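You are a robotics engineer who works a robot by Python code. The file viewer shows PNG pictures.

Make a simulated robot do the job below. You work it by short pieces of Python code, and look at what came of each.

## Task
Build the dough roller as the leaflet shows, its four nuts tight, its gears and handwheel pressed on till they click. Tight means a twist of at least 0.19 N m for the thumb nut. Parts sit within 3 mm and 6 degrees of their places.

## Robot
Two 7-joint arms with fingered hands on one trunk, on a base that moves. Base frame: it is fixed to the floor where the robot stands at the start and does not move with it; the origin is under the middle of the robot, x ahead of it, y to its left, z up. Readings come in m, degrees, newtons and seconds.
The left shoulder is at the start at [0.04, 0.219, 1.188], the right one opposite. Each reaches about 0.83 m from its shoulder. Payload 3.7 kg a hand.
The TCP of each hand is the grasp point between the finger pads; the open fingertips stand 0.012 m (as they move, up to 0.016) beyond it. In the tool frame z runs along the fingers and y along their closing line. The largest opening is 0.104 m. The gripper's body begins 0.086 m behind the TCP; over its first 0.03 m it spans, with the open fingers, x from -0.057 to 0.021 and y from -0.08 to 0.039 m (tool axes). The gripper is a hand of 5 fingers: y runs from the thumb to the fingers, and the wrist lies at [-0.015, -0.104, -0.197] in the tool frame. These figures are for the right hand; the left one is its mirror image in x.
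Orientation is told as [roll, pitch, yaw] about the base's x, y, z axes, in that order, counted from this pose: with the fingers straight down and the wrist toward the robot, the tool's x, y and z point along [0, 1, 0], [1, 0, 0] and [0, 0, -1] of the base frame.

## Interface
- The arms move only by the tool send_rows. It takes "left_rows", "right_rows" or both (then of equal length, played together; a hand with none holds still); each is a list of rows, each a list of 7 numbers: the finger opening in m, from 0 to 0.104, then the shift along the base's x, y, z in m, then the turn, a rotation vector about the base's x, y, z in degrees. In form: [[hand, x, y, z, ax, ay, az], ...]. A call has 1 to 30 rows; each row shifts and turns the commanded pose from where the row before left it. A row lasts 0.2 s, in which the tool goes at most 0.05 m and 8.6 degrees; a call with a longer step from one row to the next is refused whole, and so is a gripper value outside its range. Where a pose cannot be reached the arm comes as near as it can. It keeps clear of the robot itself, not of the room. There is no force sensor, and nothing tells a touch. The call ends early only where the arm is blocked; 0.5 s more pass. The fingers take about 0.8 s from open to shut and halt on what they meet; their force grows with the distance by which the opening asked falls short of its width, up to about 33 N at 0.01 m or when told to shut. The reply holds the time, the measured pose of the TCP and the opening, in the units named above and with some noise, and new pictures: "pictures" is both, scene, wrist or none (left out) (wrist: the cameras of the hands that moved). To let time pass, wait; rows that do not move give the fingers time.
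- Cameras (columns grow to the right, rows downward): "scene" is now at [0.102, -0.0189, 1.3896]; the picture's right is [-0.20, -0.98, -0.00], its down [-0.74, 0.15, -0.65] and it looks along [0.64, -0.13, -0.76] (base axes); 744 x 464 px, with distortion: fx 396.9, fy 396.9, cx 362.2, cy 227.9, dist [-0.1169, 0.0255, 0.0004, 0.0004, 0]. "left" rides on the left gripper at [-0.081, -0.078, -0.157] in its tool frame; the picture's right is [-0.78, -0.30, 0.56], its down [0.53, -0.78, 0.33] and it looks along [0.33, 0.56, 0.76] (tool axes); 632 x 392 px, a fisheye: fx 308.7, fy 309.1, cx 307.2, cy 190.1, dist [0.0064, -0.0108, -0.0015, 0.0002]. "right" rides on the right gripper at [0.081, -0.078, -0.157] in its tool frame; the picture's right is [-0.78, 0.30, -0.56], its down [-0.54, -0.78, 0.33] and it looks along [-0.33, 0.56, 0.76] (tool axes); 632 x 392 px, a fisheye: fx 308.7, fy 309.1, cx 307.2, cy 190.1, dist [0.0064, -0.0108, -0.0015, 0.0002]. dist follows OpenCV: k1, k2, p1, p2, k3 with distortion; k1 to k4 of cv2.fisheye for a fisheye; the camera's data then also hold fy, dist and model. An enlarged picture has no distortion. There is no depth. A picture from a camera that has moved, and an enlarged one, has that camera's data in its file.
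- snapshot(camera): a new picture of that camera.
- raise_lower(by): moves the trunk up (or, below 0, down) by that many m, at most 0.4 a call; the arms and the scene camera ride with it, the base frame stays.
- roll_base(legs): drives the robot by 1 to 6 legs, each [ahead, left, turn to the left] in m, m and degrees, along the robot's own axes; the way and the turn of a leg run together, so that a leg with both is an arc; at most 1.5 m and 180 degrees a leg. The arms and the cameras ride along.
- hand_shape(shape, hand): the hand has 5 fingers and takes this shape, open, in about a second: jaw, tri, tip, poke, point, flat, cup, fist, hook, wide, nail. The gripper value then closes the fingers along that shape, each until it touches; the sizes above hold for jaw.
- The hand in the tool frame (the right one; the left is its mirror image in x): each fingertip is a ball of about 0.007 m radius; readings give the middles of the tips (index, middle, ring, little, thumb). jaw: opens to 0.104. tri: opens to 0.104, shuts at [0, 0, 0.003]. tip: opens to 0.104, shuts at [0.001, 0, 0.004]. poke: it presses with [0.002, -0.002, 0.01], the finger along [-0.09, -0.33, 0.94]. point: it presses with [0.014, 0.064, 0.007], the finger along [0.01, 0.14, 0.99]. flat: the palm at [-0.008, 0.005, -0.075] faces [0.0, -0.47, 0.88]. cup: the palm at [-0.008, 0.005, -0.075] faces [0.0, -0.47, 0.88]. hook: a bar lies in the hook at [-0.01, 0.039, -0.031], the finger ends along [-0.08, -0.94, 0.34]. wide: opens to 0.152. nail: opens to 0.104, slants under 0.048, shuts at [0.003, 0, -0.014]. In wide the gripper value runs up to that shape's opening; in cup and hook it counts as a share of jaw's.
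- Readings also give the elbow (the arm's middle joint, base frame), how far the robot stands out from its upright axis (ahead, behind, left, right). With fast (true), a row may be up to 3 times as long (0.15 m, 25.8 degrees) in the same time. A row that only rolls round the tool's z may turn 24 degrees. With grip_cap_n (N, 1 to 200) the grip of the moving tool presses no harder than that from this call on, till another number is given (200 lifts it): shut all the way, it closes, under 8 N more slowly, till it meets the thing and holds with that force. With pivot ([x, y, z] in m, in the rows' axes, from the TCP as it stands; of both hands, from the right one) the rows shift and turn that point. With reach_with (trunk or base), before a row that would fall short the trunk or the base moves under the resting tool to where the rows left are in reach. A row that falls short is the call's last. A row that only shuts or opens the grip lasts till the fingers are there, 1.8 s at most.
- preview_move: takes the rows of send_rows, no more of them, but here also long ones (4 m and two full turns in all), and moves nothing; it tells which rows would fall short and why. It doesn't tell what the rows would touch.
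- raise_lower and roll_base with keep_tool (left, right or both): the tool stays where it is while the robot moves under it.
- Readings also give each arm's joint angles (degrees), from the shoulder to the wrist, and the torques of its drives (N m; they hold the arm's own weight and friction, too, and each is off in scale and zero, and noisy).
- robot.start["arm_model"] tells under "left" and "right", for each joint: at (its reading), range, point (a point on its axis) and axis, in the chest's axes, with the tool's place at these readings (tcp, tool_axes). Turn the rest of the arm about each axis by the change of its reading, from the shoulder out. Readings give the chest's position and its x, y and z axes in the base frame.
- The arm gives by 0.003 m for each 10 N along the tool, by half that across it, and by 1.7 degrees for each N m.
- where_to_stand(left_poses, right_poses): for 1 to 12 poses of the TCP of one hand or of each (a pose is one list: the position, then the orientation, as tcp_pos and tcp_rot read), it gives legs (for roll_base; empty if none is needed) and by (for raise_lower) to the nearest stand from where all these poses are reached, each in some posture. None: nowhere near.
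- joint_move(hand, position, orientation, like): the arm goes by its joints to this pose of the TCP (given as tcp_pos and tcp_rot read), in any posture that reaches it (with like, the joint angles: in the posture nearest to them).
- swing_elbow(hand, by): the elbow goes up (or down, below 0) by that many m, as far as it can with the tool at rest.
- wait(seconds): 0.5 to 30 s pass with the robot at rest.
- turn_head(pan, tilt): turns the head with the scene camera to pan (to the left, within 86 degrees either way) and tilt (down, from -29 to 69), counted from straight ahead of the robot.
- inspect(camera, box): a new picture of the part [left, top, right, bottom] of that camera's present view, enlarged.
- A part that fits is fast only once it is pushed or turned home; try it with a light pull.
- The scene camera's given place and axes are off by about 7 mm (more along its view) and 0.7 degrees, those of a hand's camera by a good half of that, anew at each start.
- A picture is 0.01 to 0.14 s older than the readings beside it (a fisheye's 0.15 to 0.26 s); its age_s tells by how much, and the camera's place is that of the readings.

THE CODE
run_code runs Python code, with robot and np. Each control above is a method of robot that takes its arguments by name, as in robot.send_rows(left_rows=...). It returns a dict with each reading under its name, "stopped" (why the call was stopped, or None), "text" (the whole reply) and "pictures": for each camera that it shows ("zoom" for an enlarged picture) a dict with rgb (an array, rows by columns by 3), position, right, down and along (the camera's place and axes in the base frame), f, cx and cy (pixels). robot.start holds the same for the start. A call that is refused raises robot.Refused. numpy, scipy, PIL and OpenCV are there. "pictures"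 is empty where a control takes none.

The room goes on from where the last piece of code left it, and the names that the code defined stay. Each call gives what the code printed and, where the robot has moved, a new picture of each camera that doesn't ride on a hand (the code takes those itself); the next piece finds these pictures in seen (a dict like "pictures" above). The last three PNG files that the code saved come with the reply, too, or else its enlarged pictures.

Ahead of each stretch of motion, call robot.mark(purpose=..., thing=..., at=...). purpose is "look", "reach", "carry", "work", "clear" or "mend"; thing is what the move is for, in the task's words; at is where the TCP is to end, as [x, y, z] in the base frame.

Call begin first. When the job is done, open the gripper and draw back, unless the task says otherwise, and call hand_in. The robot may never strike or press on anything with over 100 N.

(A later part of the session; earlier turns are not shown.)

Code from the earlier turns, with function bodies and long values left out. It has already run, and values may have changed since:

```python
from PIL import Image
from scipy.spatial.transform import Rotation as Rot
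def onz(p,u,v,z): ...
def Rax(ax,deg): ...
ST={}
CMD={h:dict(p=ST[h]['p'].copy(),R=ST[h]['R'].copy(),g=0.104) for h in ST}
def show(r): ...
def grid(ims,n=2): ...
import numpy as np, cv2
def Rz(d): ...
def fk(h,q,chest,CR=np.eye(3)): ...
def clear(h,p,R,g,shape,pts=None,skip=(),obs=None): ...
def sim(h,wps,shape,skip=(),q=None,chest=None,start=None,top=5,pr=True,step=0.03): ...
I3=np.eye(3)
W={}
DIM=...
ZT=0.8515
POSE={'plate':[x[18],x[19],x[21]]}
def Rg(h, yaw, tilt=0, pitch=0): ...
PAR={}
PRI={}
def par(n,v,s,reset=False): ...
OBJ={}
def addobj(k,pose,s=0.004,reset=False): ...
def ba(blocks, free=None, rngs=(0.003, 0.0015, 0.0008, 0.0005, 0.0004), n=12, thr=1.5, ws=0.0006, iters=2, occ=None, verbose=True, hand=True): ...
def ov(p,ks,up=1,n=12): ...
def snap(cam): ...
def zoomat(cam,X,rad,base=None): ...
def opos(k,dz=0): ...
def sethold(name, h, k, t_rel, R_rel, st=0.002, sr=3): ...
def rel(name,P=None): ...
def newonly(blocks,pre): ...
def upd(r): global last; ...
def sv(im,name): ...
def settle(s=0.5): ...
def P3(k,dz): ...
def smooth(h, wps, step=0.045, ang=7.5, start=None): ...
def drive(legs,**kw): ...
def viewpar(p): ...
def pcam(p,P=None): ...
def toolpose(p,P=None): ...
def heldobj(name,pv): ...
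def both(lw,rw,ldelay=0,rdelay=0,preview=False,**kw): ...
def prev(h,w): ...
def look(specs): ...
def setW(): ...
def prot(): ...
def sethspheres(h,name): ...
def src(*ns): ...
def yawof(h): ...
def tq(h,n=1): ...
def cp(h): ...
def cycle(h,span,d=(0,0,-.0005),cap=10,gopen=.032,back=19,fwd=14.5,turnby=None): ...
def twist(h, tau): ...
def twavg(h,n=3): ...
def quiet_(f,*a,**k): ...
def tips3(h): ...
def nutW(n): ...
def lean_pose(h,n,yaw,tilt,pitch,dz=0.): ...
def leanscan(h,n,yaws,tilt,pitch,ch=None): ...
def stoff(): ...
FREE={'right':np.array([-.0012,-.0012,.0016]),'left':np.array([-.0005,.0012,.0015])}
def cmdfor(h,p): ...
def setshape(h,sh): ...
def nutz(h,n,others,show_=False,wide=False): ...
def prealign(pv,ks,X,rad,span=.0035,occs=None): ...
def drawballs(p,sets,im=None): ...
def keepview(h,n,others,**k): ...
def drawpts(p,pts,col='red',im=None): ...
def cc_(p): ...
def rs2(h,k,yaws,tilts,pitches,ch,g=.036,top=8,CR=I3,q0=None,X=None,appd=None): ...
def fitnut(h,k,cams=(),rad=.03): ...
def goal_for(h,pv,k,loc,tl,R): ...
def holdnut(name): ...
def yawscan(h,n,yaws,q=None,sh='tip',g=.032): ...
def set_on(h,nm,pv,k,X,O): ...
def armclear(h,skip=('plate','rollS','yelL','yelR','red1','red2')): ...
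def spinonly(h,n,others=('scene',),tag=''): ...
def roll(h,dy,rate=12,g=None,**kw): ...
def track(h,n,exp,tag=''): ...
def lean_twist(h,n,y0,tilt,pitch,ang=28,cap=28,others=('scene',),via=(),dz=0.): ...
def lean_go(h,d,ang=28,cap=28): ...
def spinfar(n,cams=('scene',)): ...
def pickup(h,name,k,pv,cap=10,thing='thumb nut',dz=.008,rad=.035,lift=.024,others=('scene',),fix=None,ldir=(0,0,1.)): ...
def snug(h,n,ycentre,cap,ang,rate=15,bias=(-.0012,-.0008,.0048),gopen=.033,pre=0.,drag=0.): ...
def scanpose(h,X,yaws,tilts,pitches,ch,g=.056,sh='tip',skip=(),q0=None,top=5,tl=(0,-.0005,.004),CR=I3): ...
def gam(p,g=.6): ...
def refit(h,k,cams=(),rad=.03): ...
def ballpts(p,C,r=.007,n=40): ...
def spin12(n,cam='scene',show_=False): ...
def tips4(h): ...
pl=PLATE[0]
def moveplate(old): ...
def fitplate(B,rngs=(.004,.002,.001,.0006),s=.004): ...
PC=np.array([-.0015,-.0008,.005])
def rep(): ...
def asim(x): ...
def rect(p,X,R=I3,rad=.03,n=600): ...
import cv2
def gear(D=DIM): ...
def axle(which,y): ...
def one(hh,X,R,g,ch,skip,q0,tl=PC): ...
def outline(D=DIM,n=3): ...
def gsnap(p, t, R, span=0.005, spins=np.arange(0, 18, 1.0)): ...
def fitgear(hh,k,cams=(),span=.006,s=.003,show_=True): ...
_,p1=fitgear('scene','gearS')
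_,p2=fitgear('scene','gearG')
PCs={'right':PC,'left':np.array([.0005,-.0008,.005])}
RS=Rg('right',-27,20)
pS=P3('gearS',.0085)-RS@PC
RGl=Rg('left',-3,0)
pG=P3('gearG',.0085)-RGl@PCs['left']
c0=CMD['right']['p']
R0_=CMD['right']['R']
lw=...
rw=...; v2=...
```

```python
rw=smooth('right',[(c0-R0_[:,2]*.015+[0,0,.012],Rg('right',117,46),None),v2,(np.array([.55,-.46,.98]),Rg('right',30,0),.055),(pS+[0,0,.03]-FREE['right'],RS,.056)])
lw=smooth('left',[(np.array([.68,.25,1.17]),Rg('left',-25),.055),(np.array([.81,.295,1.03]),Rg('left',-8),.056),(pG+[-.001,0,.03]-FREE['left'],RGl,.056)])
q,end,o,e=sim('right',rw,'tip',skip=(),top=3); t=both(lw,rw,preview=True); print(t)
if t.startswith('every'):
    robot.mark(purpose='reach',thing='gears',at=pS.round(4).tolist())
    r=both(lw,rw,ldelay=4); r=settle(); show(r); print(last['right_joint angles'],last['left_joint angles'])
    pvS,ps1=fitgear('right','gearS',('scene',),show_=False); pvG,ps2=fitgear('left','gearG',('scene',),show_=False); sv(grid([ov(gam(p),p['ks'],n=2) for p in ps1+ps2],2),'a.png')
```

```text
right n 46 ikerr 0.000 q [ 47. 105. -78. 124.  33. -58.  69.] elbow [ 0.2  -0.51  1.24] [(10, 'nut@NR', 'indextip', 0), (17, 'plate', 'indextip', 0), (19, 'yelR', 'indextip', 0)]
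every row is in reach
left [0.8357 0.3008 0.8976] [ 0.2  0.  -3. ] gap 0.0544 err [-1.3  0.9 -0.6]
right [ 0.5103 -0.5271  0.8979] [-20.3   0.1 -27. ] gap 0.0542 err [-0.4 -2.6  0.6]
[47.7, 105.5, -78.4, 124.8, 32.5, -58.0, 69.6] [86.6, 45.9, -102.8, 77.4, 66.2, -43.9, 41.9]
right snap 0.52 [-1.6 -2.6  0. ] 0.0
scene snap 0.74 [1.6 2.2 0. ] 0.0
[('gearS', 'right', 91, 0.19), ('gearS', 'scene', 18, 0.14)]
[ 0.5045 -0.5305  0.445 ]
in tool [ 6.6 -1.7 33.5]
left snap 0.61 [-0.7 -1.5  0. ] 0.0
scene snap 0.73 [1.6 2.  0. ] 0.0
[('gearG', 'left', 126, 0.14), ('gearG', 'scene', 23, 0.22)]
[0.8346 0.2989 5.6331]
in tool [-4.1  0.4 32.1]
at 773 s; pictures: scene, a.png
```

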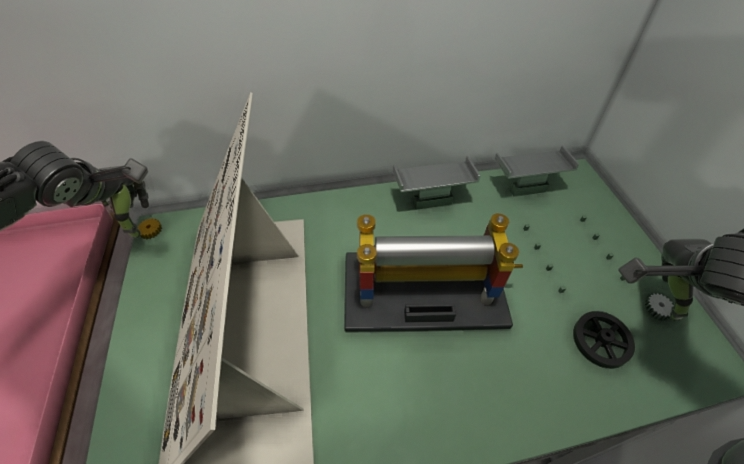

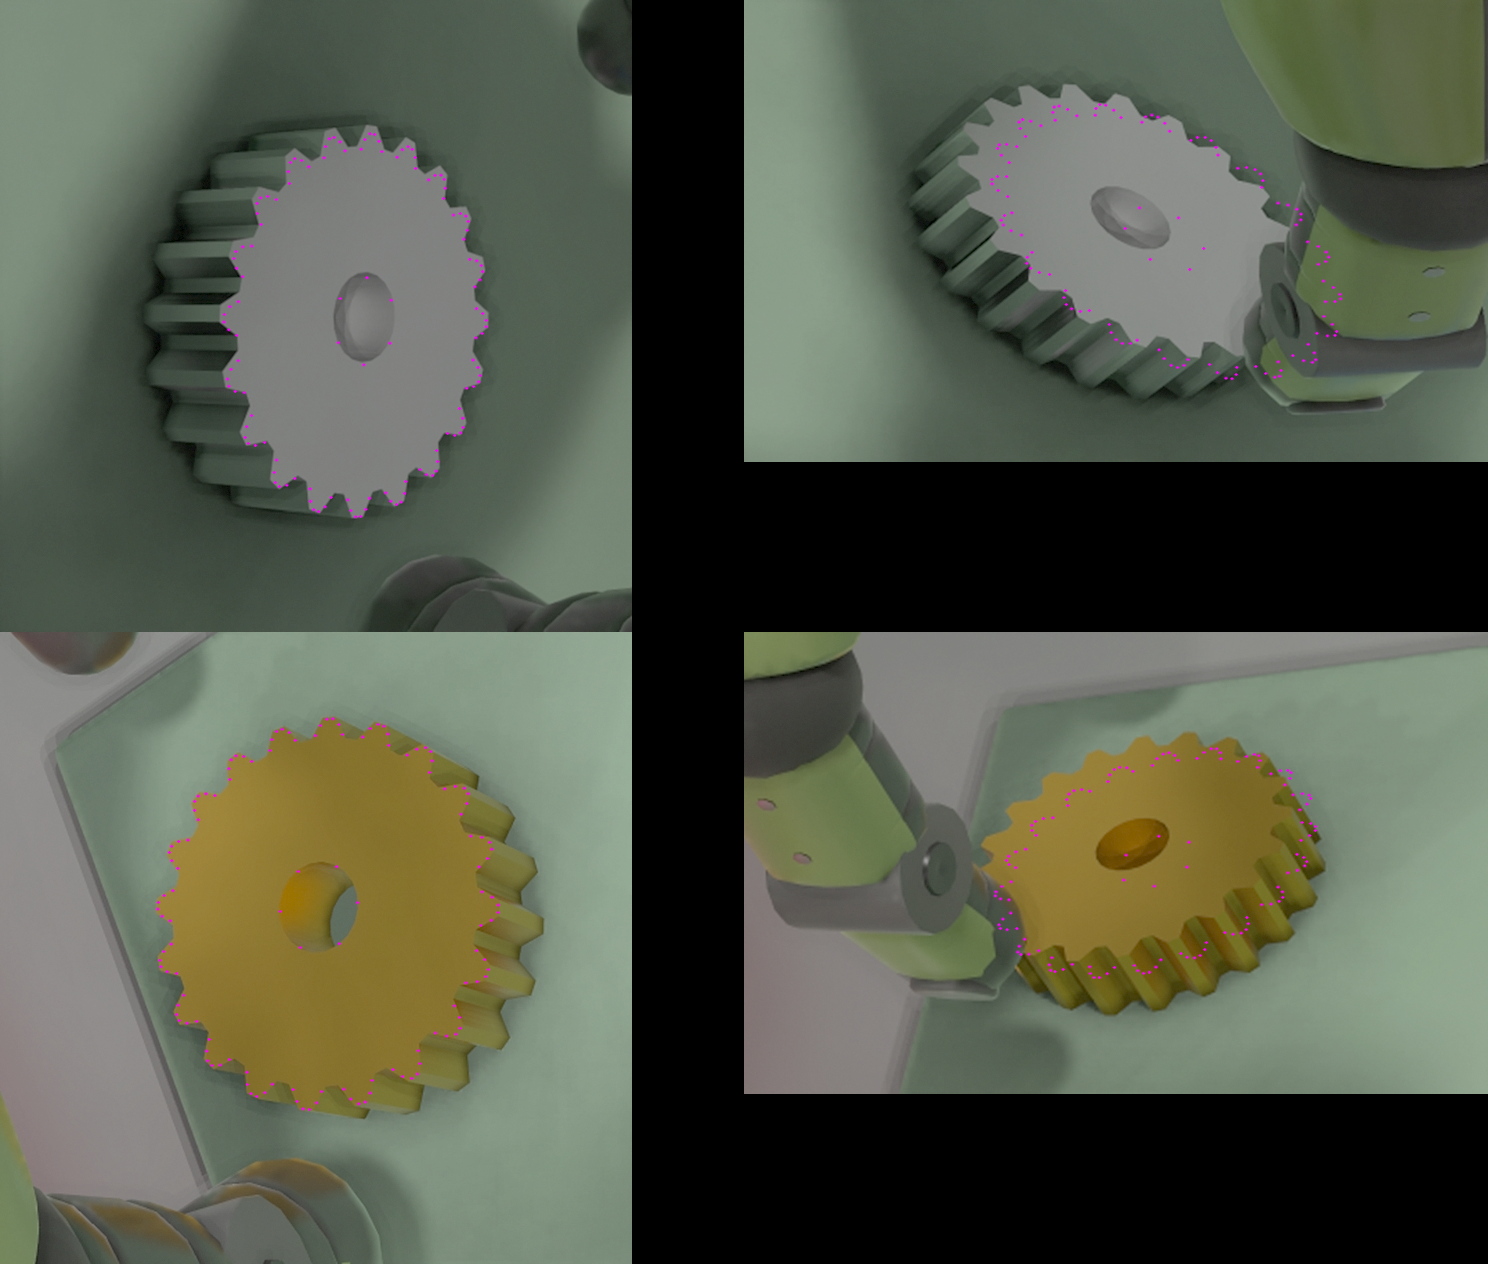

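```python
for p in(ps1[0],ps1[1]):
    vp=viewpar(p); print(vp,[PRI.get(m) for m in vp]); a=pcam(p)['position'].copy()
    for m in vp[:3]:
        PAR[m]+=.001; print(((pcam(p)['position']-a)*1000).round(2)); PAR[m]-=.001
```

```text
["v('right', 772.6).0", "v('right', 772.6).1", "v('right', 772.6).2", "v('right', 772.6).3", "v('right', 772.6).4", "v('right', 772.6).5", 'st2.x', 'st2.y', 'st2.h'] [(0.0, 0.001), (0.0, 0.001), (0.0, 0.001), (0.0, 0.0017453292519943296), (0.0, 0.0017453292519943296), (0.0, 0.0017453292519943296), (0.0, 0.004), (0.0, 0.004), (0.0, 0.005235987755982988)]
[ 0.02 -0.61  0.79]
[-0.97 -0.2  -0.13]
[ 0.23 -0.77 -0.6 ]
["v('scene', 772.6).0", "v('scene', 772.6).1", "v('scene', 772.6).2", "v('scene', 772.6).3", "v('scene', 772.6).4", "v('scene', 772.6).5", 'st2.x', 'st2.y', 'st2.h'] [(0.0, 0.0005), (0.0, 0.0005), (0.0, 0.0005), (0.0, 0.0010471975511965976), (0.0, 0.0010471975511965976), (0.0, 0.0010471975511965976), (0.0, 0.004), (0.0, 0.004), (0.0, 0.005235987755982988)]
[-0.19 -0.98 -0.  ]
[-0.74  0.15 -0.65]
[ 0.64 -0.13 -0.76]
at 773 s; pictures: none, as the robot has not moved
```

```python
def vshift(p,dw,sd=.003):
    c=pcam(p); A=np.array([c['right'],c['down'],c['along']])
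    for m,v in zip(viewpar(p)[:3],A@(-dw)): PAR[m]+=v; PRI[m]=(0.,sd)
def gsnap2(p,t,R,span=.005,spins=np.arange(0,18,1.),depths=(-.006,-.003,0,.003,.006)):
    sc,d,a=gsnap(p,t,R,span,spins); t2=t+R@d; los=t2+R[:,2]*DIM['gt']-pcam(p)['position']; los/=np.linalg.norm(los); best=None
    for dd in depths:
        s2,d2,a2=gsnap(p,t2+los*dd,R,.0008,a+np.array([-1,0,1.]))
        if best is None or s2>best[0]: best=(s2,t2+los*dd+R@d2-t,a2)
    return best
def fitgear(hh,k,cams=(),span=.006,s=.002,show_=True):
    B,ps,nb=look([(c,opos(k,.008),.034,[k]) for c in(hh,)+tuple(cams)])
    for i,p in enumerate(ps):
        _,t,R=OBJ[k][0](PAR); sc,dw,a=gsnap2(p,t,R,span,depths=(0,) if p['cam']=='scene' else (-.006,-.003,0,.003,.006)); vshift(p,dw)
        if i==0: PAR[k+'.a']+=a; PRI[k+'.x']=(PAR[k+'.x'],s); PRI[k+'.y']=(PAR[k+'.y'],s); PRI[k+'.a']=(PAR[k+'.a'],3)
        print(p['cam'],'snap',round(sc,2),(dw*1000).round(1),a)
    ba(nb,free=lambda m:m.startswith(k+'.') or (m.startswith('v(') and newonly(nb,[])(m)),rngs=(.0008,.0006,.0004,.0004),n=2)
    POSE[k]=[PAR[k+q] for q in('.x','.y','.a')]; setW(); print(np.round(POSE[k],4))
    if hh!='scene': tp,tR=toolpose(B[hh]); print('in tool',(tR.T@(opos(k,.0085)-tp)*1000).round(1),'tp-read',((tp-ST[hh]['p'])*1000).round(1))
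    if show_: sv(grid([ov(gam(p),[k],n=2) for p in ps],2),'a.png')
    return B[hh],ps
PAR['gearS.x'],PAR['gearS.y']=.5074,-.5285; PAR['gearG.x'],PAR['gearG.y']=.8367,.3017
pvS,ps1=fitgear('right','gearS',('scene',),show_=False); pvG,ps2=fitgear('left','gearG',('scene',),show_=False); sv(grid([ov(gam(p),p['ks'],n=2) for p in ps1+ps2],2),'a.png')
```

```text
right snap 0.79 [-2.5  2.5  4.2] 0.0
scene snap 0.74 [0.8 0.4 0. ] 0.0
[('gearS', 'right', 126, 0.04), ('gearS', 'scene', 101, 0.1)]
[ 0.5069 -0.5276  0.4205]
in tool [ 8.8 -3.1 28.7] tp-read [ 0.1 -0.4 -3.2]
left snap 0.76 [-3.  -3.8  2.6] 0.0
scene snap 0.73 [-1.2 -1.7  0. ] 0.0
[('gearG', 'left', 126, 0.04), ('gearG', 'scene', 98, 0.06)]
[0.8361 0.3009 5.6835]
in tool [-4.6 -0.1 30.8] tp-read [ 0.6  4.7 -2.1]
at 773 s; pictures: a.png
```

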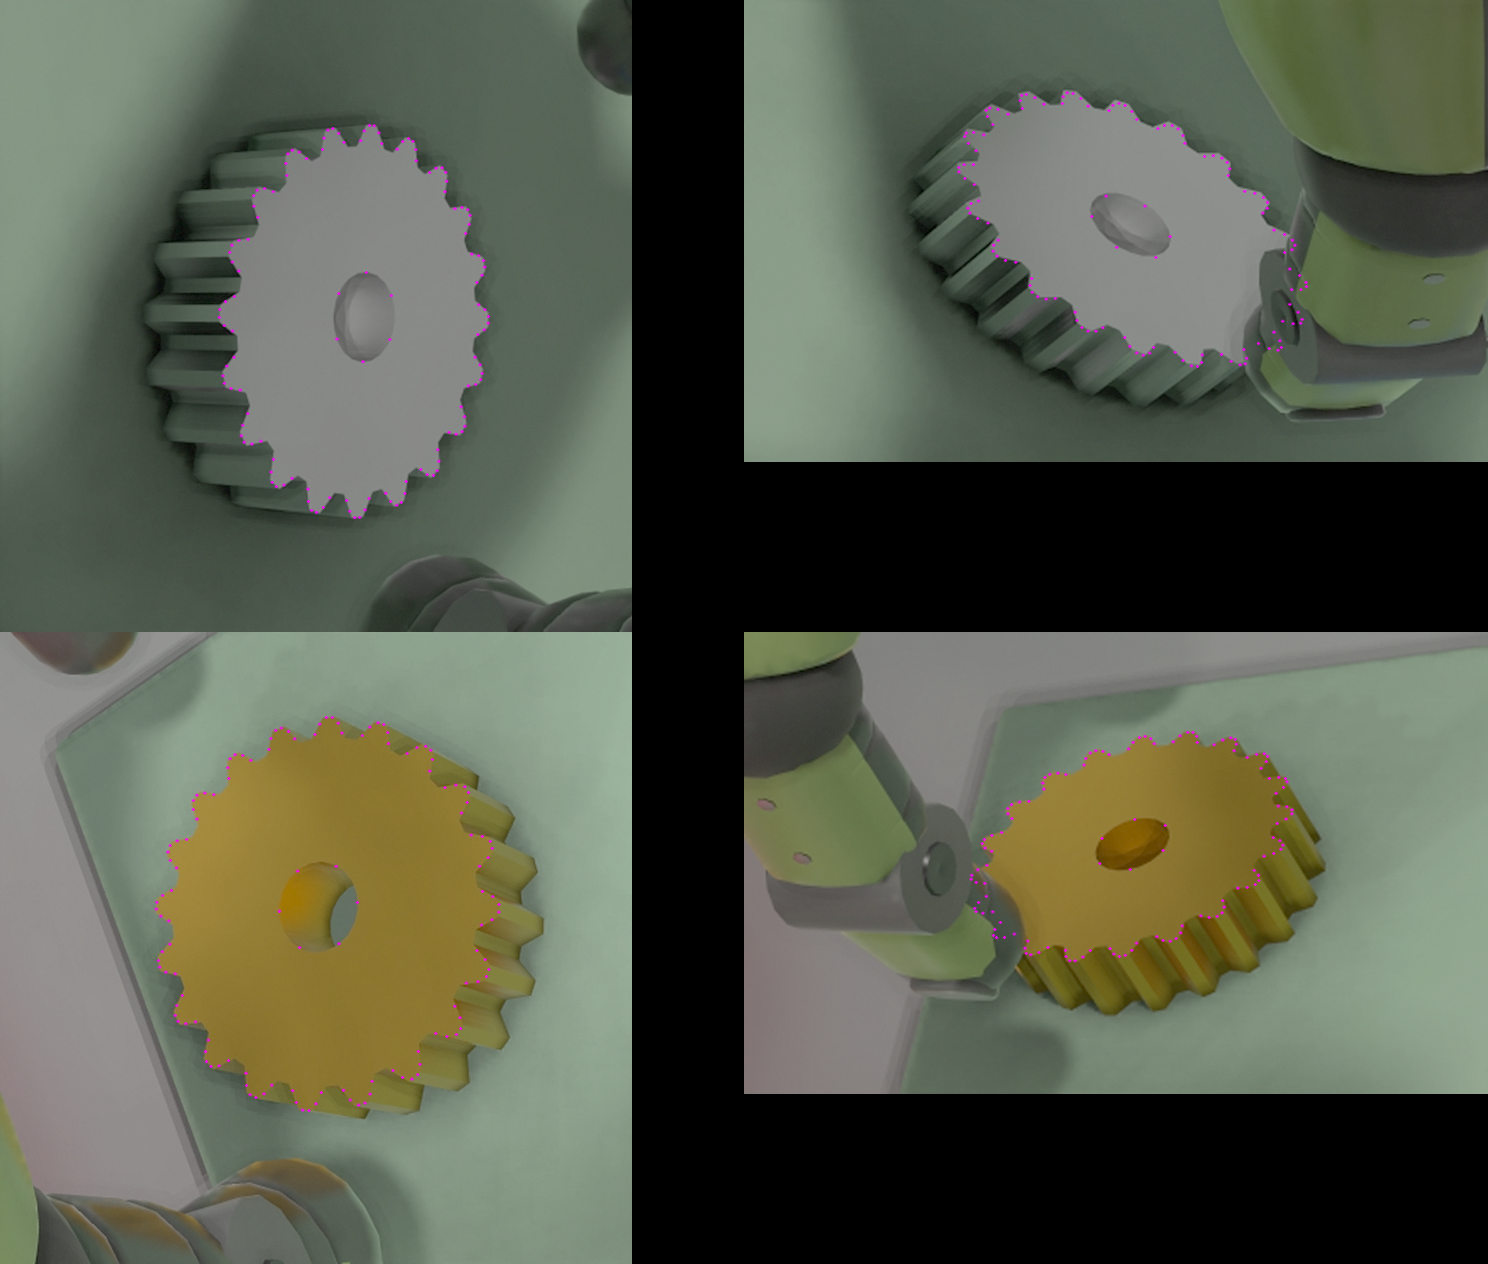

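```python
ims=[]
for p,k in((ps1[0],'gearS'),(ps2[0],'gearG')):
    _,t,R=OBJ[k][0](PAR); c=cc_(p); v=c['position']-t; a0=np.degrees(np.arctan2(*(R.T@v)[[1,0]])); a0=18*round(a0/18); Xc=t+R@np.array([.0213*np.cos(np.radians(a0)),.0213*np.sin(np.radians(a0)),.004])
    z=zoomat(p['cam'],Xc,.012,pvS if k=='gearS' else pvG); im=Image.fromarray(gam(z,.5)['rgb'])
    for col,r_,zs_ in(('red',.0213,(.01,.005,.002,.001,0,-.001,-.002)),('cyan',.0188,(0,-.001,-.002))):
        off_=0 if col=='red' else 9
        im=drawpts(z,[t+R@np.array([r_*np.cos(np.radians(a0+da+off_)),r_*np.sin(np.radians(a0+da+off_)),zz]) for da in(-18,0,18) for zz in zs_],col,im=im)
    ims.append(np.asarray(im))
sv(grid(ims,2),'a.png')
```

```text
at 773 s; pictures: a.png
```

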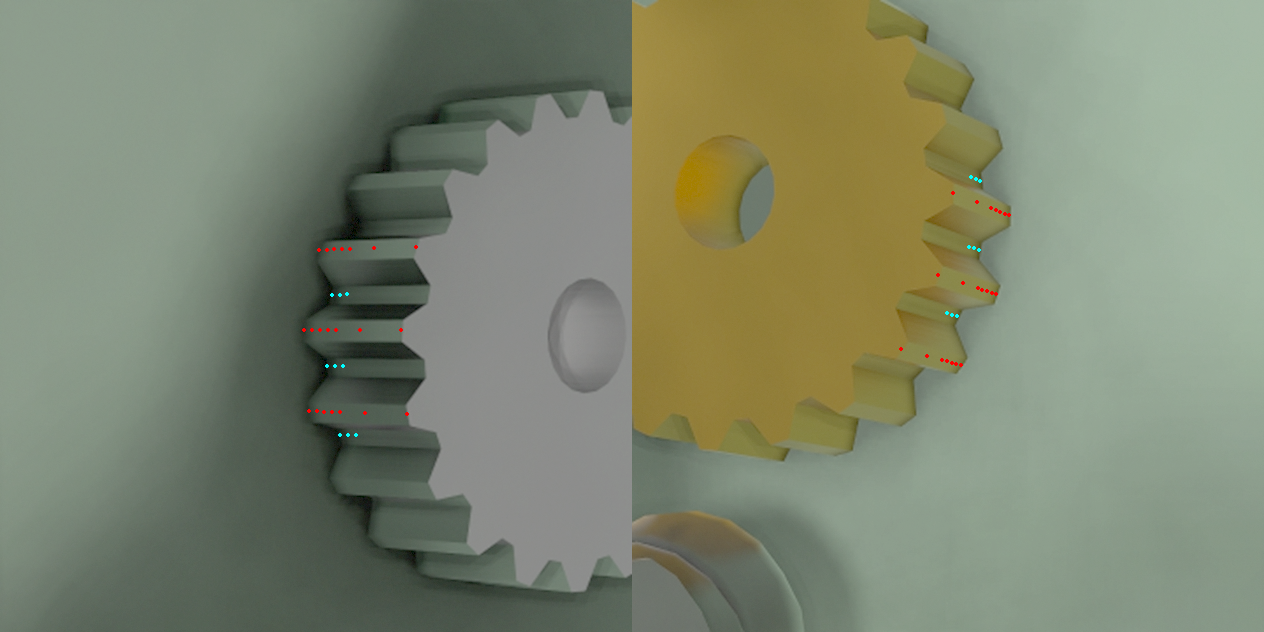

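```python
DIM['gt']=.012; par('d.gt',.012,.0002,True); DIM['gR']=.02125; par('d.gR',.02125,.0001,True); setW()
pvS,ps1=fitgear('right','gearS',(),show_=False); pvG,ps2=fitgear('left','gearG',(),show_=False)
def yawfor(k,y0): return y0+((PAR[k+'.a']+9-y0+9)%18-9)
RS=Rg('right',yawfor('gearS',-27),20); RGl=Rg('left',yawfor('gearG',-3),0); HC=.0092
cS=goal_for('right',pvS,'gearS',(0,0,HC),PCs['right'],RS)-(ST['right']['p']-CMD['right']['p']); cG=goal_for('left',pvG,'gearG',(0,0,HC),PCs['left'],RGl)-(ST['left']['p']-CMD['left']['p'])
print(cS,cG,CMD['right']['p'],CMD['left']['p']); T0={hh:tq(hh) for hh in('left','right')}
r=both([(cG,RGl,.055,.012)],[(cS,RS,.055,.012)]); r=settle(); show(r)
pvS,ps1=fitgear('right','gearS',(),show_=False); pvG,ps2=fitgear('left','gearG',(),show_=False); sv(grid([ov(gam(p),p['ks'],n=2) for p in ps1+ps2],2),'a.png'); print(tips4('right'),tips4('left')); print([tq(hh)-T0[hh] for hh in T0])
```

```text
right snap 0.79 [ 0.  -0.2 -2.1] 0.0
[('gearS', 'right', 126, 0.03)]
[ 0.5066 -0.527   0.4503]
in tool [ 9.8 -3.5 29.8] tp-read [-0.1 -0.5 -1.8]
left snap 0.76 [-0.7 -0.7  0. ] 0.0
[('gearG', 'left', 126, 0.04)]
[0.8356 0.3003 5.6642]
in tool [-4.9 -0.3 32.3] tp-read [ 0.4  4.2 -0.6]
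[ 0.5092 -0.5215  0.8708] [0.8373 0.2946 0.8716] [ 0.5107 -0.5245  0.8973] [0.837  0.2999 0.8982]
left [0.8354 0.2956 0.8721] [ 0.2  0.1 -3.6] gap 0.0544 err [-1.9  1.   0.5]
right [ 0.5087 -0.5249  0.8731] [-20.    0.  -26.7] gap 0.0542 err [-0.5 -3.4  2.3]
right snap 0.8 [-0.9  0.9  1.9] 0.0
[('gearS', 'right', 126, 0.04)]
[ 0.5063 -0.5267  0.4774]
in tool [-1.5 -1.3  7. ] tp-read [ 0.6  1.1 -2.3]
left snap 0.72 [-2.  -1.7  2.5] 0.0
[('gearG', 'left', 123, 0.04)]
[0.8351 0.2999 5.6298]
in tool [ 0.3 -1.   5.4] tp-read [ 0.7  3.9 -2. ]
[[0.1, 33.7, 4.4], [-8.8, -3.4, -47.1], [-1.8, -36.0, 2.6]] [[-0.2, 33.5, 3.8], [9.5, -4.2, -46.6], [0.2, -34.4, 2.4]]
[array([ 0.27,  0.8 , -0.06,  0.13,  0.02, -0.01, -0.02]), array([ 0.26,  0.65, -0.19,  0.16, -0.05, -0.1 ,  0.02])]
at 775 s; pictures: scene, a.png
```

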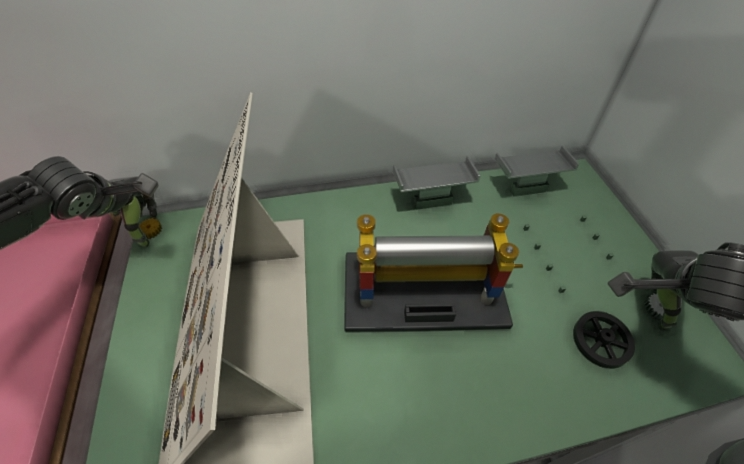

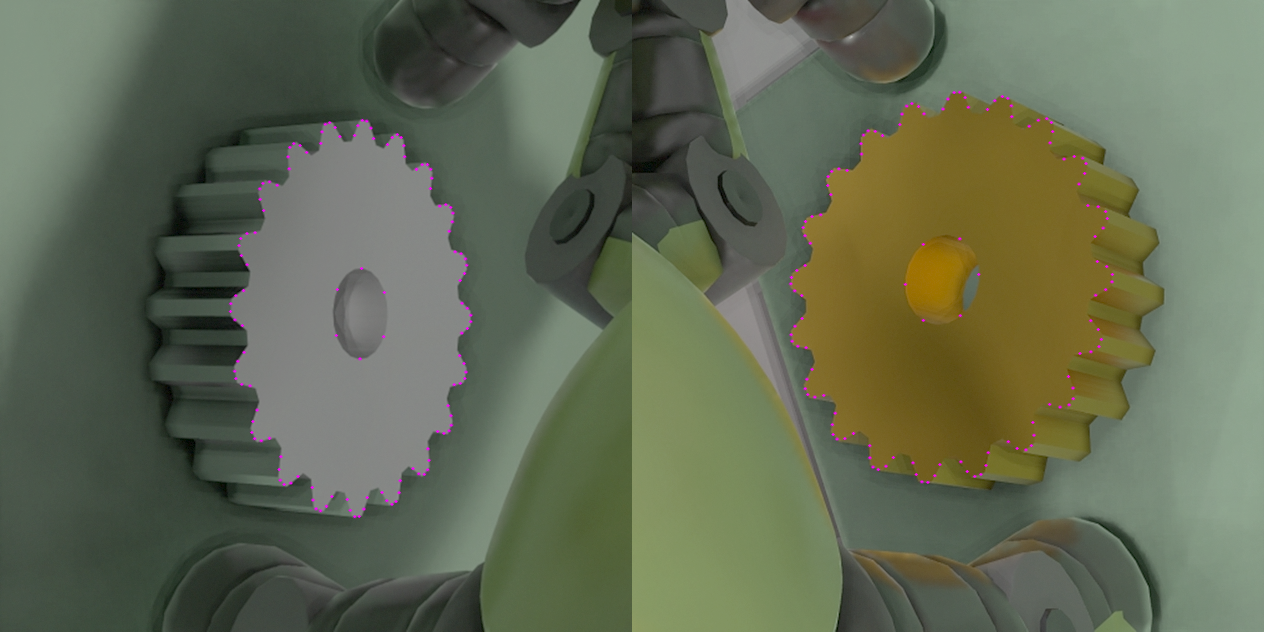

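```python
RL={}
for hh,k,pv_ in(('right','gearS',pvS),('left','gearG',pvG)):
    tp,tR=toolpose(pv_); _,t,Ro=OBJ[k][0](PAR); RL[hh]=(tR.T@(t-tp),tR.T@Ro)
z6=[[0.]*7]*2; r=robot.send_rows(left_rows=z6,right_rows=z6,grip_cap_n=14); upd(r)
for hh in RL: CMD[hh]['g']=0.
print(tips4('right'),tips4('left'),ST['right']['g'],ST['left']['g'])
if min(ST['right']['g'],ST['left']['g'])>.033:
    robot.mark(purpose='carry',thing='gears',at=(ST['right']['p']+[0,0,.03]).round(4).tolist())
    r=both(*[[(CMD[hh]['p']+[0,0,.006],None,None,.003),(CMD[hh]['p']+[0,0,.03],None,None,.012)] for hh in('left','right')]); r=settle(); print(tips4('right'),tips4('left'),ST['right']['g'],ST['left']['g'])
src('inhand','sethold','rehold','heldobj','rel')
```

```text
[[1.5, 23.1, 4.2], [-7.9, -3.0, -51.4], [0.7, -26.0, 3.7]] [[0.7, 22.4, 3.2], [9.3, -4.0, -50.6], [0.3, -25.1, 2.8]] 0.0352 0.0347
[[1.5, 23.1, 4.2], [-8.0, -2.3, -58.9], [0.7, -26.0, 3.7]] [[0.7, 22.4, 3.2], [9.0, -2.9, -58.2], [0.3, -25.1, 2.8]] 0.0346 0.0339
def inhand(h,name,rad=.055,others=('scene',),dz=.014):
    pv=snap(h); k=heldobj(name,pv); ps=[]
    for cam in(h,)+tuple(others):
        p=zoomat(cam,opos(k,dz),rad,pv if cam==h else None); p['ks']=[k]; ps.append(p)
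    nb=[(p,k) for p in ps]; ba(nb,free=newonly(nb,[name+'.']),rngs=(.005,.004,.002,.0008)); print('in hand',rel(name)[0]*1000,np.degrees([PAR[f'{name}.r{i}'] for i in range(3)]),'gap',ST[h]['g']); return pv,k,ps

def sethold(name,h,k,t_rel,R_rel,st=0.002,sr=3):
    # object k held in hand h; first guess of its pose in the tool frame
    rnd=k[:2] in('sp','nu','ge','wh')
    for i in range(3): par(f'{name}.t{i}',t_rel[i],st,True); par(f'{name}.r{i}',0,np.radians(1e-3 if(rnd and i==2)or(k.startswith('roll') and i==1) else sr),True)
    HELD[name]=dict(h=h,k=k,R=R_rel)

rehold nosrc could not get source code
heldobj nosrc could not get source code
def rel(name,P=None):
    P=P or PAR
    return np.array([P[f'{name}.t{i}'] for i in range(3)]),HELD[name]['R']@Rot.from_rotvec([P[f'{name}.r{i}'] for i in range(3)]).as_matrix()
at 778 s; pictures: scene
```

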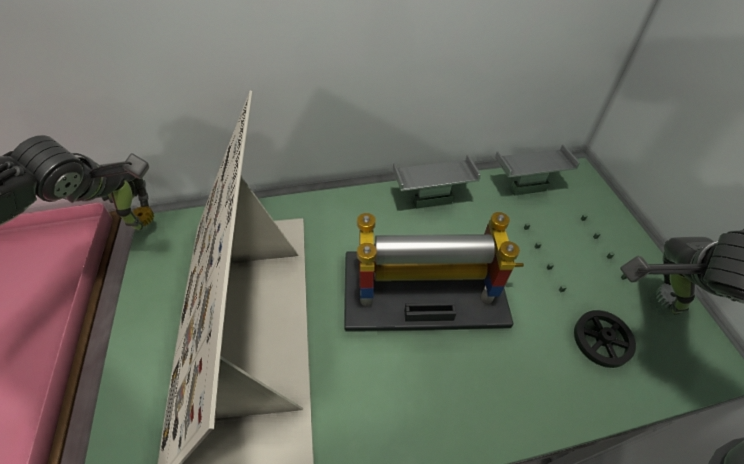

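```python
HN=[0]
def gearhand(hh,k,t,R,span=.004,pv=None,tilts=((0,0),),pr=True):
    # t,R: guess of the gear's pose in the tool frame
    pv=pv or snap(hh); tp,tR=toolpose(pv); p=zoomat(hh,tp+tR@(t+R[:,2]*.008),.034,pv); best=None
    for a_,b_ in tilts:
        R1=R@Rax('x',a_)@Rax('y',b_); t1=t+(R-R1)[:,2]*DIM['gt']; sc,dw,a=gsnap2(p,tp+tR@t1,tR@R1,span,depths=(-.003,0,.003))
        if best is None or sc>best[0]: best=(sc,t1+tR.T@dw,R1@Rz(a))
    HN[0]+=1; name=f'{k}_h{HN[0]}'; sethold(name,hh,k,best[1],best[2],.003,4); PRI[name+'.r2']=(0,.05); kk=heldobj(name,pv); p['ks']=[kk]
    ba([(p,kk)],free=lambda m:m.startswith(name+'.'),rngs=(.0008,.0006,.0004,.0003),n=3,verbose=False); t2,R2=rel(name)
    if pr: print(hh,'snap',round(best[0],2),[s[2:4] for s in ba.stats],'centre in tool',((t2+R2[:,2]*.006)*1000).round(2),'axis',np.degrees(np.arcsin(R2[:2,2])).round(2),'moved',((t2-t)*1000).round(2),np.degrees(Rot.from_matrix(R.T@R2).as_rotvec()).round(1))
    return name,kk,pv,p
nS,kS,pvS,p1=gearhand('right','gearS',*RL['right']); nG,kG,pvG,p2=gearhand('left','gearG',*RL['left']); sv(grid([ov(gam(p),p['ks'],n=2) for p in(p1,p2)],2),'a.png')
for k in('gearS','gearG'): POSE.pop(k); W.pop(k)
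sethspheres('right',nS); sethspheres('left',nG); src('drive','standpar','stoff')
```

```text
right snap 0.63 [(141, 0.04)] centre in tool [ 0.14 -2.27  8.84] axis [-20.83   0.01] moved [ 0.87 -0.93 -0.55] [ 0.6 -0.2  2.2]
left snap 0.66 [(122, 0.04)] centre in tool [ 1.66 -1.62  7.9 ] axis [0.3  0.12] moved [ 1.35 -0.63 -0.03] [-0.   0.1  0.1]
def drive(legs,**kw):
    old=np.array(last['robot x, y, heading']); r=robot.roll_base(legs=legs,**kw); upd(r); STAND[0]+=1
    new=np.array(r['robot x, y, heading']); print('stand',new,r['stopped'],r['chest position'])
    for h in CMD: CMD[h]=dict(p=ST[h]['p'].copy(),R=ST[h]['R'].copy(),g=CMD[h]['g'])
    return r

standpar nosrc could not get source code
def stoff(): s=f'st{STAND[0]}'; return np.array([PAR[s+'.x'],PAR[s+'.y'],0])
at 778 s; pictures: a.png
```

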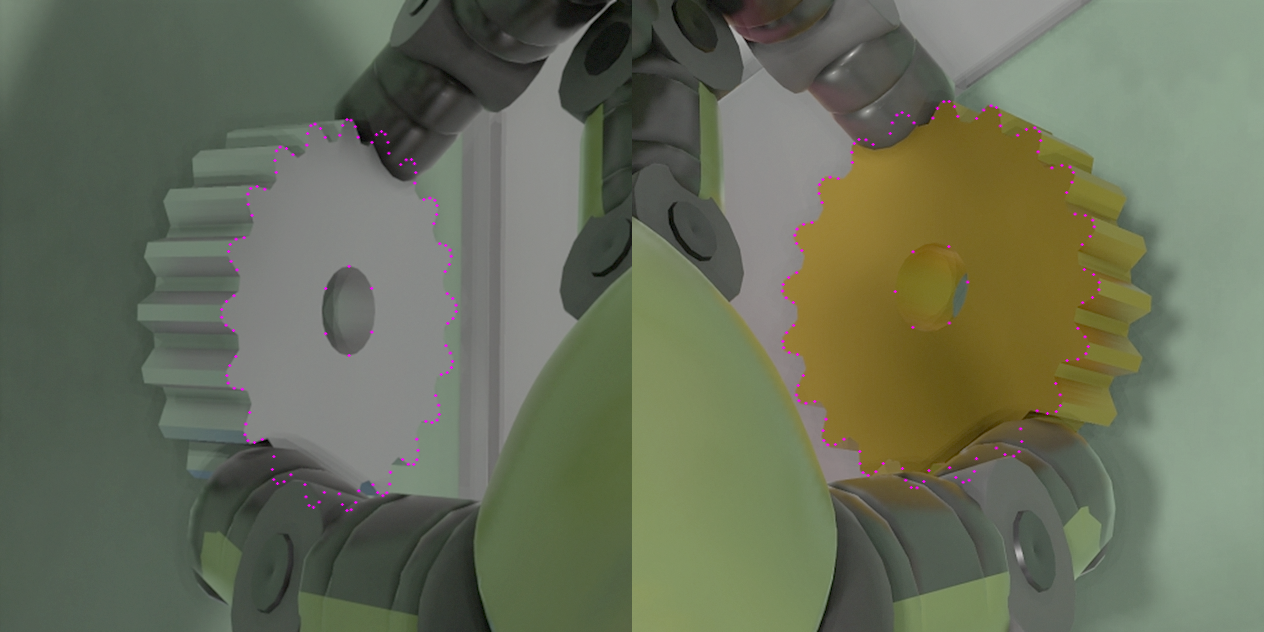

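```python
def Rmount(name,phi):
    # hand orientation that puts the held part's z axis (outer face normal) along -y of the plate; phi turns the hand about the axle (thumb side up)
    t,Rr=rel(name); R=Rg('right',PAR[pl+'.a'],-70); ey=prot()[:,1]; zz=R@Rr[:,2]; ax=np.cross(zz,-ey); R=Rot.from_rotvec(ax/np.linalg.norm(ax)*np.arcsin(np.linalg.norm(ax))).as_matrix()@R
    return Rot.from_rotvec(ey*np.radians(phi)).as_matrix()@R
print((Rmount(nS,30)@np.array([0,-1,0])).round(2))
for x,zc in((.03,1.187),(.08,1.187),(.03,1.10)):
    for phi in(0,15,30,40):
        R=Rmount(nS,phi); t,Rr=rel(nS); print(x,zc,phi)
        for wh in'SG':
            print('   ',one('right',axle(wh,-.1043),R,.036,[x,.019,zc],('roll'+wh,),[64,67,-83,86,125,-20,13],tl=t))
```

```text
[-0.85  0.16  0.5 ]
0.03 1.187 0
    e0 m12 q[43, 65, -56, 80, 152, -29, -9] [(2, 'red2', 'held'), (2, 'yelR', 'held')]
    e0 m11 q[37, 61, -51, 75, 153, -31, -15] [(2, 'blue2', 'held'), (2, 'red2', 'held')]
0.03 1.187 15
    e0 m19 q[58, 66, -72, 77, 145, -35, 13] [(2, 'red2', 'held'), (2, 'yelR', 'held')]
    e0 m17 q[52, 63, -68, 73, 147, -35, 7] [(2, 'blue2', 'held'), (2, 'red2', 'held')]
0.03 1.187 30
    e0 m24 q[68, 63, -81, 72, 140, -45, 30] [(2, 'red2', 'held'), (2, 'yelR', 'held')]
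    e0 m21 q[63, 61, -79, 67, 143, -44, 24] [(2, 'blue2', 'held'), (2, 'red2', 'held')]
0.03 1.187 40
    e0 m25 q[73, 60, -85, 66, 139, -54, 39] [(2, 'red2', 'held'), (2, 'yelR', 'held')]
    e0 m23 q[67, 58, -84, 62, 141, -52, 33] [(2, 'blue2', 'held'), (2, 'red2', 'held')]
0.08 1.187 0
    e0 m6 q[30, 73, -48, 92, 158, -25, -14] [(2, 'red2', 'held'), (2, 'yelR', 'held')]
    e0 m7 q[24, 68, -43, 87, 157, -27, -19] [(2, 'blue2', 'held'), (2, 'red2', 'held')]
0.08 1.187 15
    e0 m16 q[53, 75, -70, 90, 148, -30, 11] [(2, 'red2', 'held'), (2, 'yelR', 'held')]
    e0 m13 q[45, 71, -66, 85, 151, -30, 4] [(2, 'blue2', 'held'), (2, 'red2', 'held')]
0.08 1.187 30
    e0 m23 q[66, 72, -82, 85, 141, -40, 31] [(2, 'red2', 'held'), (2, 'yelR', 'held')]
    e0 m20 q[59, 70, -80, 81, 144, -39, 24] [(2, 'blue2', 'held'), (2, 'red2', 'held')]
0.08 1.187 40
    e0 m25 q[71, 70, -86, 80, 139, -48, 41] [(2, 'red2', 'held'), (2, 'yelR', 'held')]
    e0 m23 q[65, 67, -85, 77, 141, -46, 34] [(2, 'blue2', 'held'), (2, 'red2', 'held')]
0.03 1.1 0
    e0 m18 q[60, 72, -65, 87, 146, -29, 7] [(2, 'red2', 'held'), (2, 'yelR', 'held')]
    e0 m14 q[51, 69, -61, 84, 150, -28, -1] [(2, 'blue2', 'held'), (2, 'red2', 'held')]
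0.03 1.1 15
    e0 m26 q[73, 70, -77, 83, 138, -38, 28] [(2, 'red2', 'held'), (2, 'yelR', 'held')]
    e0 m23 q[66, 69, -75, 81, 141, -36, 21] [(2, 'blue2', 'held'), (2, 'red2', 'held')]
0.03 1.1 30
    e0 m29 q[81, 66, -83, 76, 135, -50, 42] [(2, 'red2', 'held'), (2, 'yelR', 'held')]
    e0 m27 q[75, 65, -83, 75, 137, -47, 37] [(2, 'blue2', 'held'), (2, 'red2', 'held')]
0.03 1.1 40
    e0 m29 q[84, 63, -86, 70, 135, -59, 49] [(2, 'red2', 'held'), (2, 'yelR', 'held')]
    e0 m27 q[79, 62, -86, 69, 137, -56, 44] [(2, 'blue2', 'held'), (2, 'red2', 'held')]
at 778 s; pictures: none, as the robot has not moved
```

```python
sc=snap('scene'); print([onz(cc_(sc),u,v,ZT).round(3) for u,v in((520,462),(640,432),(743,398))])
ch0=np.array(last['chest position']); DX=.176; ch1=ch0-[DX,0,0]
for Xd,yw in(((.395,-.15),-30),((.395,-.19),-30),((.40,-.19),-15),((.395,-.19),-45)):
    Rd=Rg('left',yw); pd=np.array([Xd[0],Xd[1],ZT])-Rd@rel(nG)[0]; c0=CMD['left']['p']
    lw=smooth('left',[(c0+[-.02,-.005,.10],Rg('left',-8),None),(np.array([.72,.22,1.17]),Rg('left',-20),None),(np.array([.62,.04,1.21]),Rd,None),(np.array([pd[0]+DX,pd[1]+.02,1.12]),Rd,None)])
    q,end,o,e=sim('left',lw,'tip',top=3); st=dict(p=end['p']-[DX,0,0],R=end['R'],g=0.)
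    for dx in(.04,.08,.12): print('  roll',clear('left',end['p']-[dx,0,0],end['R'],.035,'tip',fk('left',q,ch0-[dx,0,0],I3)[2])[:2])
    q2,end2,o2,e2=sim('left',[(pd,Rd,None)],'tip',q=q,chest=ch1,start=st,top=4); print(prev('left',lw))
```

```text
[array([ 0.352, -0.207,  0.856]), array([ 0.347, -0.38 ,  0.856]), array([ 0.348, -0.56 ,  0.856])]
left n 34 ikerr 0.000 q [121.   0. -93. 103.  83. -71.  79.] elbow [0.52 0.22 1.35] [(33, 'backwall', 'palm', 0), (52, 'table', 'held', 0), (64, 'pink', 'held', 0)]
  roll [(131, 'nut@NL', 'held'), (132, 'plate', 'held')]
  roll [(151, 'nut@NL', 'held'), (152, 'nut@NR', 'indextip')]
  roll [(163, 'board', 'little'), (169, 'nut@NR', 'index')]
left n 9 ikerr 0.000 q [  96.  -12. -118.   99.   49.  -60.  101.] elbow [0.38 0.16 1.21] [(-3, 'board', 'forearm', 8), (-1, 'table', 'held', 8), (96, 'gusset', 'forearm', 8), (116, 'plate', 'little', 8)]
every row is in reach
left n 36 ikerr 0.000 q [121.  -7. -93.  95.  84. -70.  78.] elbow [0.51 0.18 1.35] [(33, 'backwall', 'palm', 0), (51, 'table', 'held', 0), (64, 'pink', 'held', 0)]
  roll [(122, 'plate', 'indextip'), (123, 'nut@NR', 'indextip')]
  roll [(133, 'nut@NR', 'indextip'), (134, 'plate', 'indextip')]
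  roll [(152, 'nut@NR', 'indextip'), (155, 'plate', 'indextip')]
left n 9 ikerr 0.000 q [  96.  -19. -118.   91.   53.  -59.   99.] elbow [0.37 0.12 1.21] [(-1, 'table', 'held', 8), (10, 'board', 'forearm', 8), (107, 'gusset', 'forearm', 8), (110, 'plate', 'little', 8)]
every row is in reach
left n 34 ikerr 0.000 q [123. -11. -94.  91.  85. -78.  90.] elbow [0.5  0.16 1.36] [(33, 'backwall', 'palm', 0), (53, 'table', 'held', 0), (64, 'pink', 'held', 0)]
  roll [(123, 'nut@NR', 'held'), (123, 'plate', 'held')]
  roll [(132, 'nut@NR', 'indextip'), (134, 'plate', 'indextip')]
  roll [(150, 'nut@NR', 'indextip'), (153, 'plate', 'indextip')]
left n 9 ikerr 0.000 q [  95.  -23. -117.   87.   57.  -68.  109.] elbow [0.36 0.1  1.21] [(-1, 'table', 'held', 8), (15, 'board', 'forearm', 8), (103, 'plate', 'index', 8), (112, 'gusset', 'upper', 8)]
every row is in reach
left n 36 ikerr 0.000 q [119.  -3. -92.  96.  86. -63.  61.] elbow [0.52 0.2  1.34] [(33, 'backwall', 'palm', 0), (51, 'table', 'held', 0), (64, 'pink', 'held', 0)]
  roll [(121, 'nut@NR', 'indextip'), (121, 'plate', 'indextip')]
  roll [(133, 'nut@NR', 'indextip'), (134, 'plate', 'indextip')]
  roll [(154, 'nut@NR', 'indextip'), (156, 'plate', 'indextip')]
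left n 9 ikerr 0.000 q [  94.  -13. -116.   92.   51.  -50.   83.] elbow [0.38 0.15 1.2 ] [(-9, 'board', 'forearm', 8), (-1, 'table', 'held', 8), (89, 'gusset', 'forearm', 8), (103, 'plate', 'little', 8)]
every row is in reach
at 778 s; pictures: scene
```

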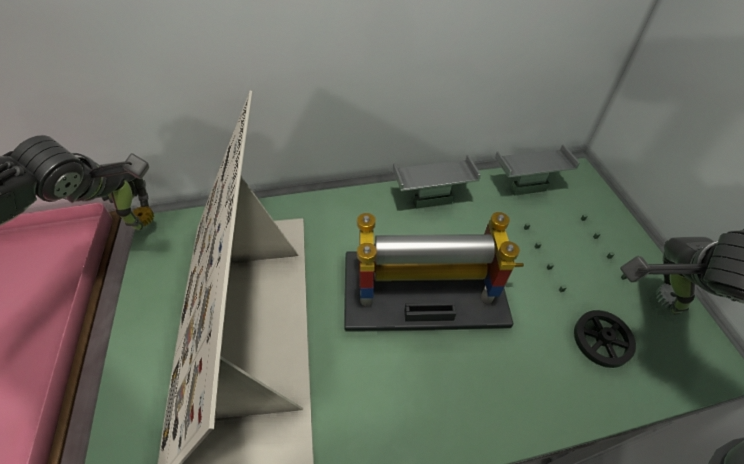

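```python
for dv in((.2,.02),(.2,.04)):
  D_=np.array([dv[0],dv[1],0]); ch1=ch0-D_; print('== chest',ch1)
  for Xd,yw in(((.39,-.17),-15),((.39,-.20),-20),((.39,-.15),0)):
    Rd=Rg('left',yw); pd=np.array([Xd[0],Xd[1],ZT])-Rd@rel(nG)[0]; c0=CMD['left']['p']
    lw=smooth('left',[(c0+[-.02,-.005,.10],Rg('left',-8),None),(np.array([.72,.22,1.17]),Rg('left',-15),None),(np.array([.63,.05,1.21]),Rd,None),(np.array([pd[0],pd[1]+.01,1.10])+D_,Rd,None)])
    q,end,o,e=sim('left',lw,'tip',top=2); st=dict(p=end['p']-D_,R=end['R'],g=0.)
    q2,end2,o2,e2=sim('left',[(pd,Rd,None)],'tip',q=q,chest=ch1,start=st,top=3)
  R=Rmount(nS,28); print('  mountG',one('right',axle('G',-.1043),R,.036,ch1,('rollG','blue2','red2','plate'),[64,67,-83,86,125,-20,13],tl=rel(nS)[0]))
  print('  wheel',one('right',P3('wheel',.008),Rg('right',-20,20),.1,ch1,('wheel',),[60,70,-90,100,30,-70,60])); print('  gearG',one('right',[.39,-.18,ZT+.009],Rg('right',20,20),.056,ch1,(),[60,70,-90,100,30,-70,60]))
```

```text
== chest [ 0.0071 -0.0007  1.1887]
left n 34 ikerr 0.000 q [120.  -6. -96.  97.  81. -77.  92.] elbow [0.52 0.19 1.34] [(33, 'backwall', 'palm', 0), (52, 'table', 'held', 0)]
left n 8 ikerr 0.000 q [  97.  -16. -119.   94.   55.  -66.  111.] elbow [0.35 0.12 1.22] [(-1, 'table', 'held', 7), (23, 'board', 'forearm', 7), (116, 'plate', 'index', 7)]
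left n 36 ikerr 0.000 q [119. -10. -95.  92.  82. -74.  86.] elbow [0.52 0.17 1.34] [(33, 'backwall', 'palm', 0), (52, 'table', 'held', 0)]
left n 8 ikerr 0.000 q [  96.  -19. -118.   88.   55.  -63.  105.] elbow [0.34 0.1  1.21] [(-1, 'table', 'held', 7), (25, 'board', 'forearm', 7), (111, 'plate', 'index', 7)]
left n 34 ikerr 0.000 q [122.  -7. -96.  97.  84. -85. 104.] elbow [0.51 0.18 1.35] [(33, 'backwall', 'palm', 0), (52, 'table', 'held', 0)]
left n 8 ikerr 0.000 q [  98.  -18. -120.   93.   60.  -74.  123.] elbow [0.34 0.11 1.22] [(-1, 'table', 'held', 7), (31, 'board', 'forearm', 7), (117, 'plate', 'index', 7)]
  mountG e0 m22 q[63, 56, -79, 64, 142, -42, 24] [(8, 'spF', 'indextip'), (10, 'spR', 'held')]
  wheel e0 m36 q[66, 65, -85, 108, 33, -79, 67] [(-3, 'table', 'held'), (70, 'rightwall', 'upper')]
  gearG e0 m8 q[62, 51, -92, 136, 19, -88, 61] [(-2, 'table', 'held'), (107, 'plate', 'index')]
== chest [ 0.0071 -0.0207  1.1887]
left n 34 ikerr 0.000 q [120.  -2. -96. 101.  81. -77.  92.] elbow [0.52 0.21 1.35] [(33, 'backwall', 'palm', 0), (52, 'table', 'held', 0)]
left n 8 ikerr 0.000 q [  97.  -13. -119.   98.   53.  -67.  112.] elbow [0.35 0.12 1.22] [(-1, 'table', 'held', 7), (22, 'board', 'forearm', 7), (116, 'plate', 'index', 7)]
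left n 34 ikerr 0.000 q [119.  -6. -95.  96.  81. -74.  87.] elbow [0.52 0.19 1.34] [(33, 'backwall', 'palm', 0), (52, 'table', 'held', 0)]
left n 8 ikerr 0.000 q [  96.  -16. -119.   93.   54.  -64.  106.] elbow [0.35 0.1  1.21] [(-1, 'table', 'held', 7), (25, 'board', 'forearm', 7), (111, 'plate', 'index', 7)]
left n 32 ikerr 0.000 q [122.  -4. -97. 101.  84. -85. 105.] elbow [0.52 0.2  1.35] [(33, 'backwall', 'palm', 0), (52, 'table', 'held', 0)]
left n 8 ikerr 0.000 q [  99.  -15. -120.   98.   59.  -74.  124.] elbow [0.35 0.1  1.22] [(-1, 'table', 'held', 7), (31, 'board', 'forearm', 7), (117, 'plate', 'index', 7)]
  mountG e0 m24 q[64, 56, -81, 67, 140, -39, 26] [(8, 'spF', 'indextip'), (10, 'spR', 'held')]
  wheel e0 m33 q[66, 63, -85, 110, 32, -82, 68] [(-3, 'table', 'held'), (56, 'rightwall', 'upper')]
  gearG e0 m9 q[62, 47, -92, 135, 19, -91, 63] [(-2, 'table', 'held'), (107, 'plate', 'index')]
at 778 s; pictures: none, as the robot has not moved
```

```python
D_=np.array([.2,.015,0]); Rd=Rg('left',-8); pd=np.array([.39,-.165,ZT])-Rd@rel(nG)[0]; c0=CMD['left']['p']
lw=smooth('left',[(c0+[-.02,-.005,.10],Rg('left',-5),None),(np.array([.72,.22,1.17]),Rd,None),(np.array([.63,.05,1.21]),Rd,None),(np.array([pd[0],pd[1]+.01,1.10])+D_,Rd,None)])
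c1=CMD['right']['p']; rw=smooth('right',[(c1+[.01,.01,.04],Rg('right',-22,10),None),(np.array([.58,-.46,1.0]),Rg('right',-10,-20),None)])
q,end,o,e=sim('left',lw,'tip',top=5); q,end,o,e=sim('right',rw,'tip',top=4); t=both(lw,rw,preview=True); print(t)
if t.startswith('every'):
    robot.mark(purpose='carry',thing='gold gear',at=pd.round(4).tolist())
    r=both(lw,rw); show(r); print(last['left_elbow'],last['left_joint angles'],armclear('left'))
    hd=np.radians(last['robot x, y, heading'][2]); r=drive([[-.2,-.015,0]],keep_tool='right'); r=settle(); show(r); print(last['left_elbow'],last['right_joint angles'],tips4('right'),tips4('left'))
```

```text
left n 34 ikerr 0.000 q [120.  -8. -95.  95.  82. -82.  97.] elbow [0.52 0.18 1.34] [(33, 'backwall', 'palm', 0), (52, 'table', 'held', 0), (64, 'pink', 'held', 0), (66, 'board', 'held', 20), (83, 'gusset', 'camera', 0)]
right n 12 ikerr 0.000 q [ 58. 109. -69. 108. 112. -38.   8.] elbow [ 0.18 -0.5   1.24] [(42, 'table', 'held', 0), (63, 'rightwall', 'upper', 0), (67, 'wheel', 'held', 0), (119, 'nut@NR', 'camera', 0)]
every row is in reach
left [ 0.5913 -0.1402  1.1002] [ 0.  -0.2 -8.2] gap 0.0337 err [-0.1  1.6  0.2]
right [ 0.5779 -0.4644  1.0025] [ 19.6   0.  -10.3] gap 0.0338 err [-2.1 -4.4  2.5]
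[0.522, 0.1822, 1.3376] [118.1, -7.0, -93.1, 96.2, 79.9, -84.1, 97.0] [(119, 'board', 'upper'), (145, 'rollG', 'held')]
stand [0.0064 0.0059 0.5   ] None [0.0083, 0.0011, 1.1908]
left [ 0.3916 -0.1565  1.0999] [ 0.  -0.2 -8.2] gap 0.0337 err [ 0.5  0.  -0.1]
right [ 0.5789 -0.4638  1.0029] [ 19.7   0.  -10.3] gap 0.0338 err [-1.6 -0.3 -0.6]
[0.3219, 0.1667, 1.3344] [65.8, 68.7, -55.6, 72.6, 88.4, -58.2, 15.1] [[0.4, 22.6, 4.3], [-8.0, -2.3, -58.9], [0.7, -26.0, 3.7]] [[1.3, 22.8, 3.7], [9.0, -2.9, -58.2], [0.3, -25.2, 3.1]]
at 787 s; pictures: scene
```

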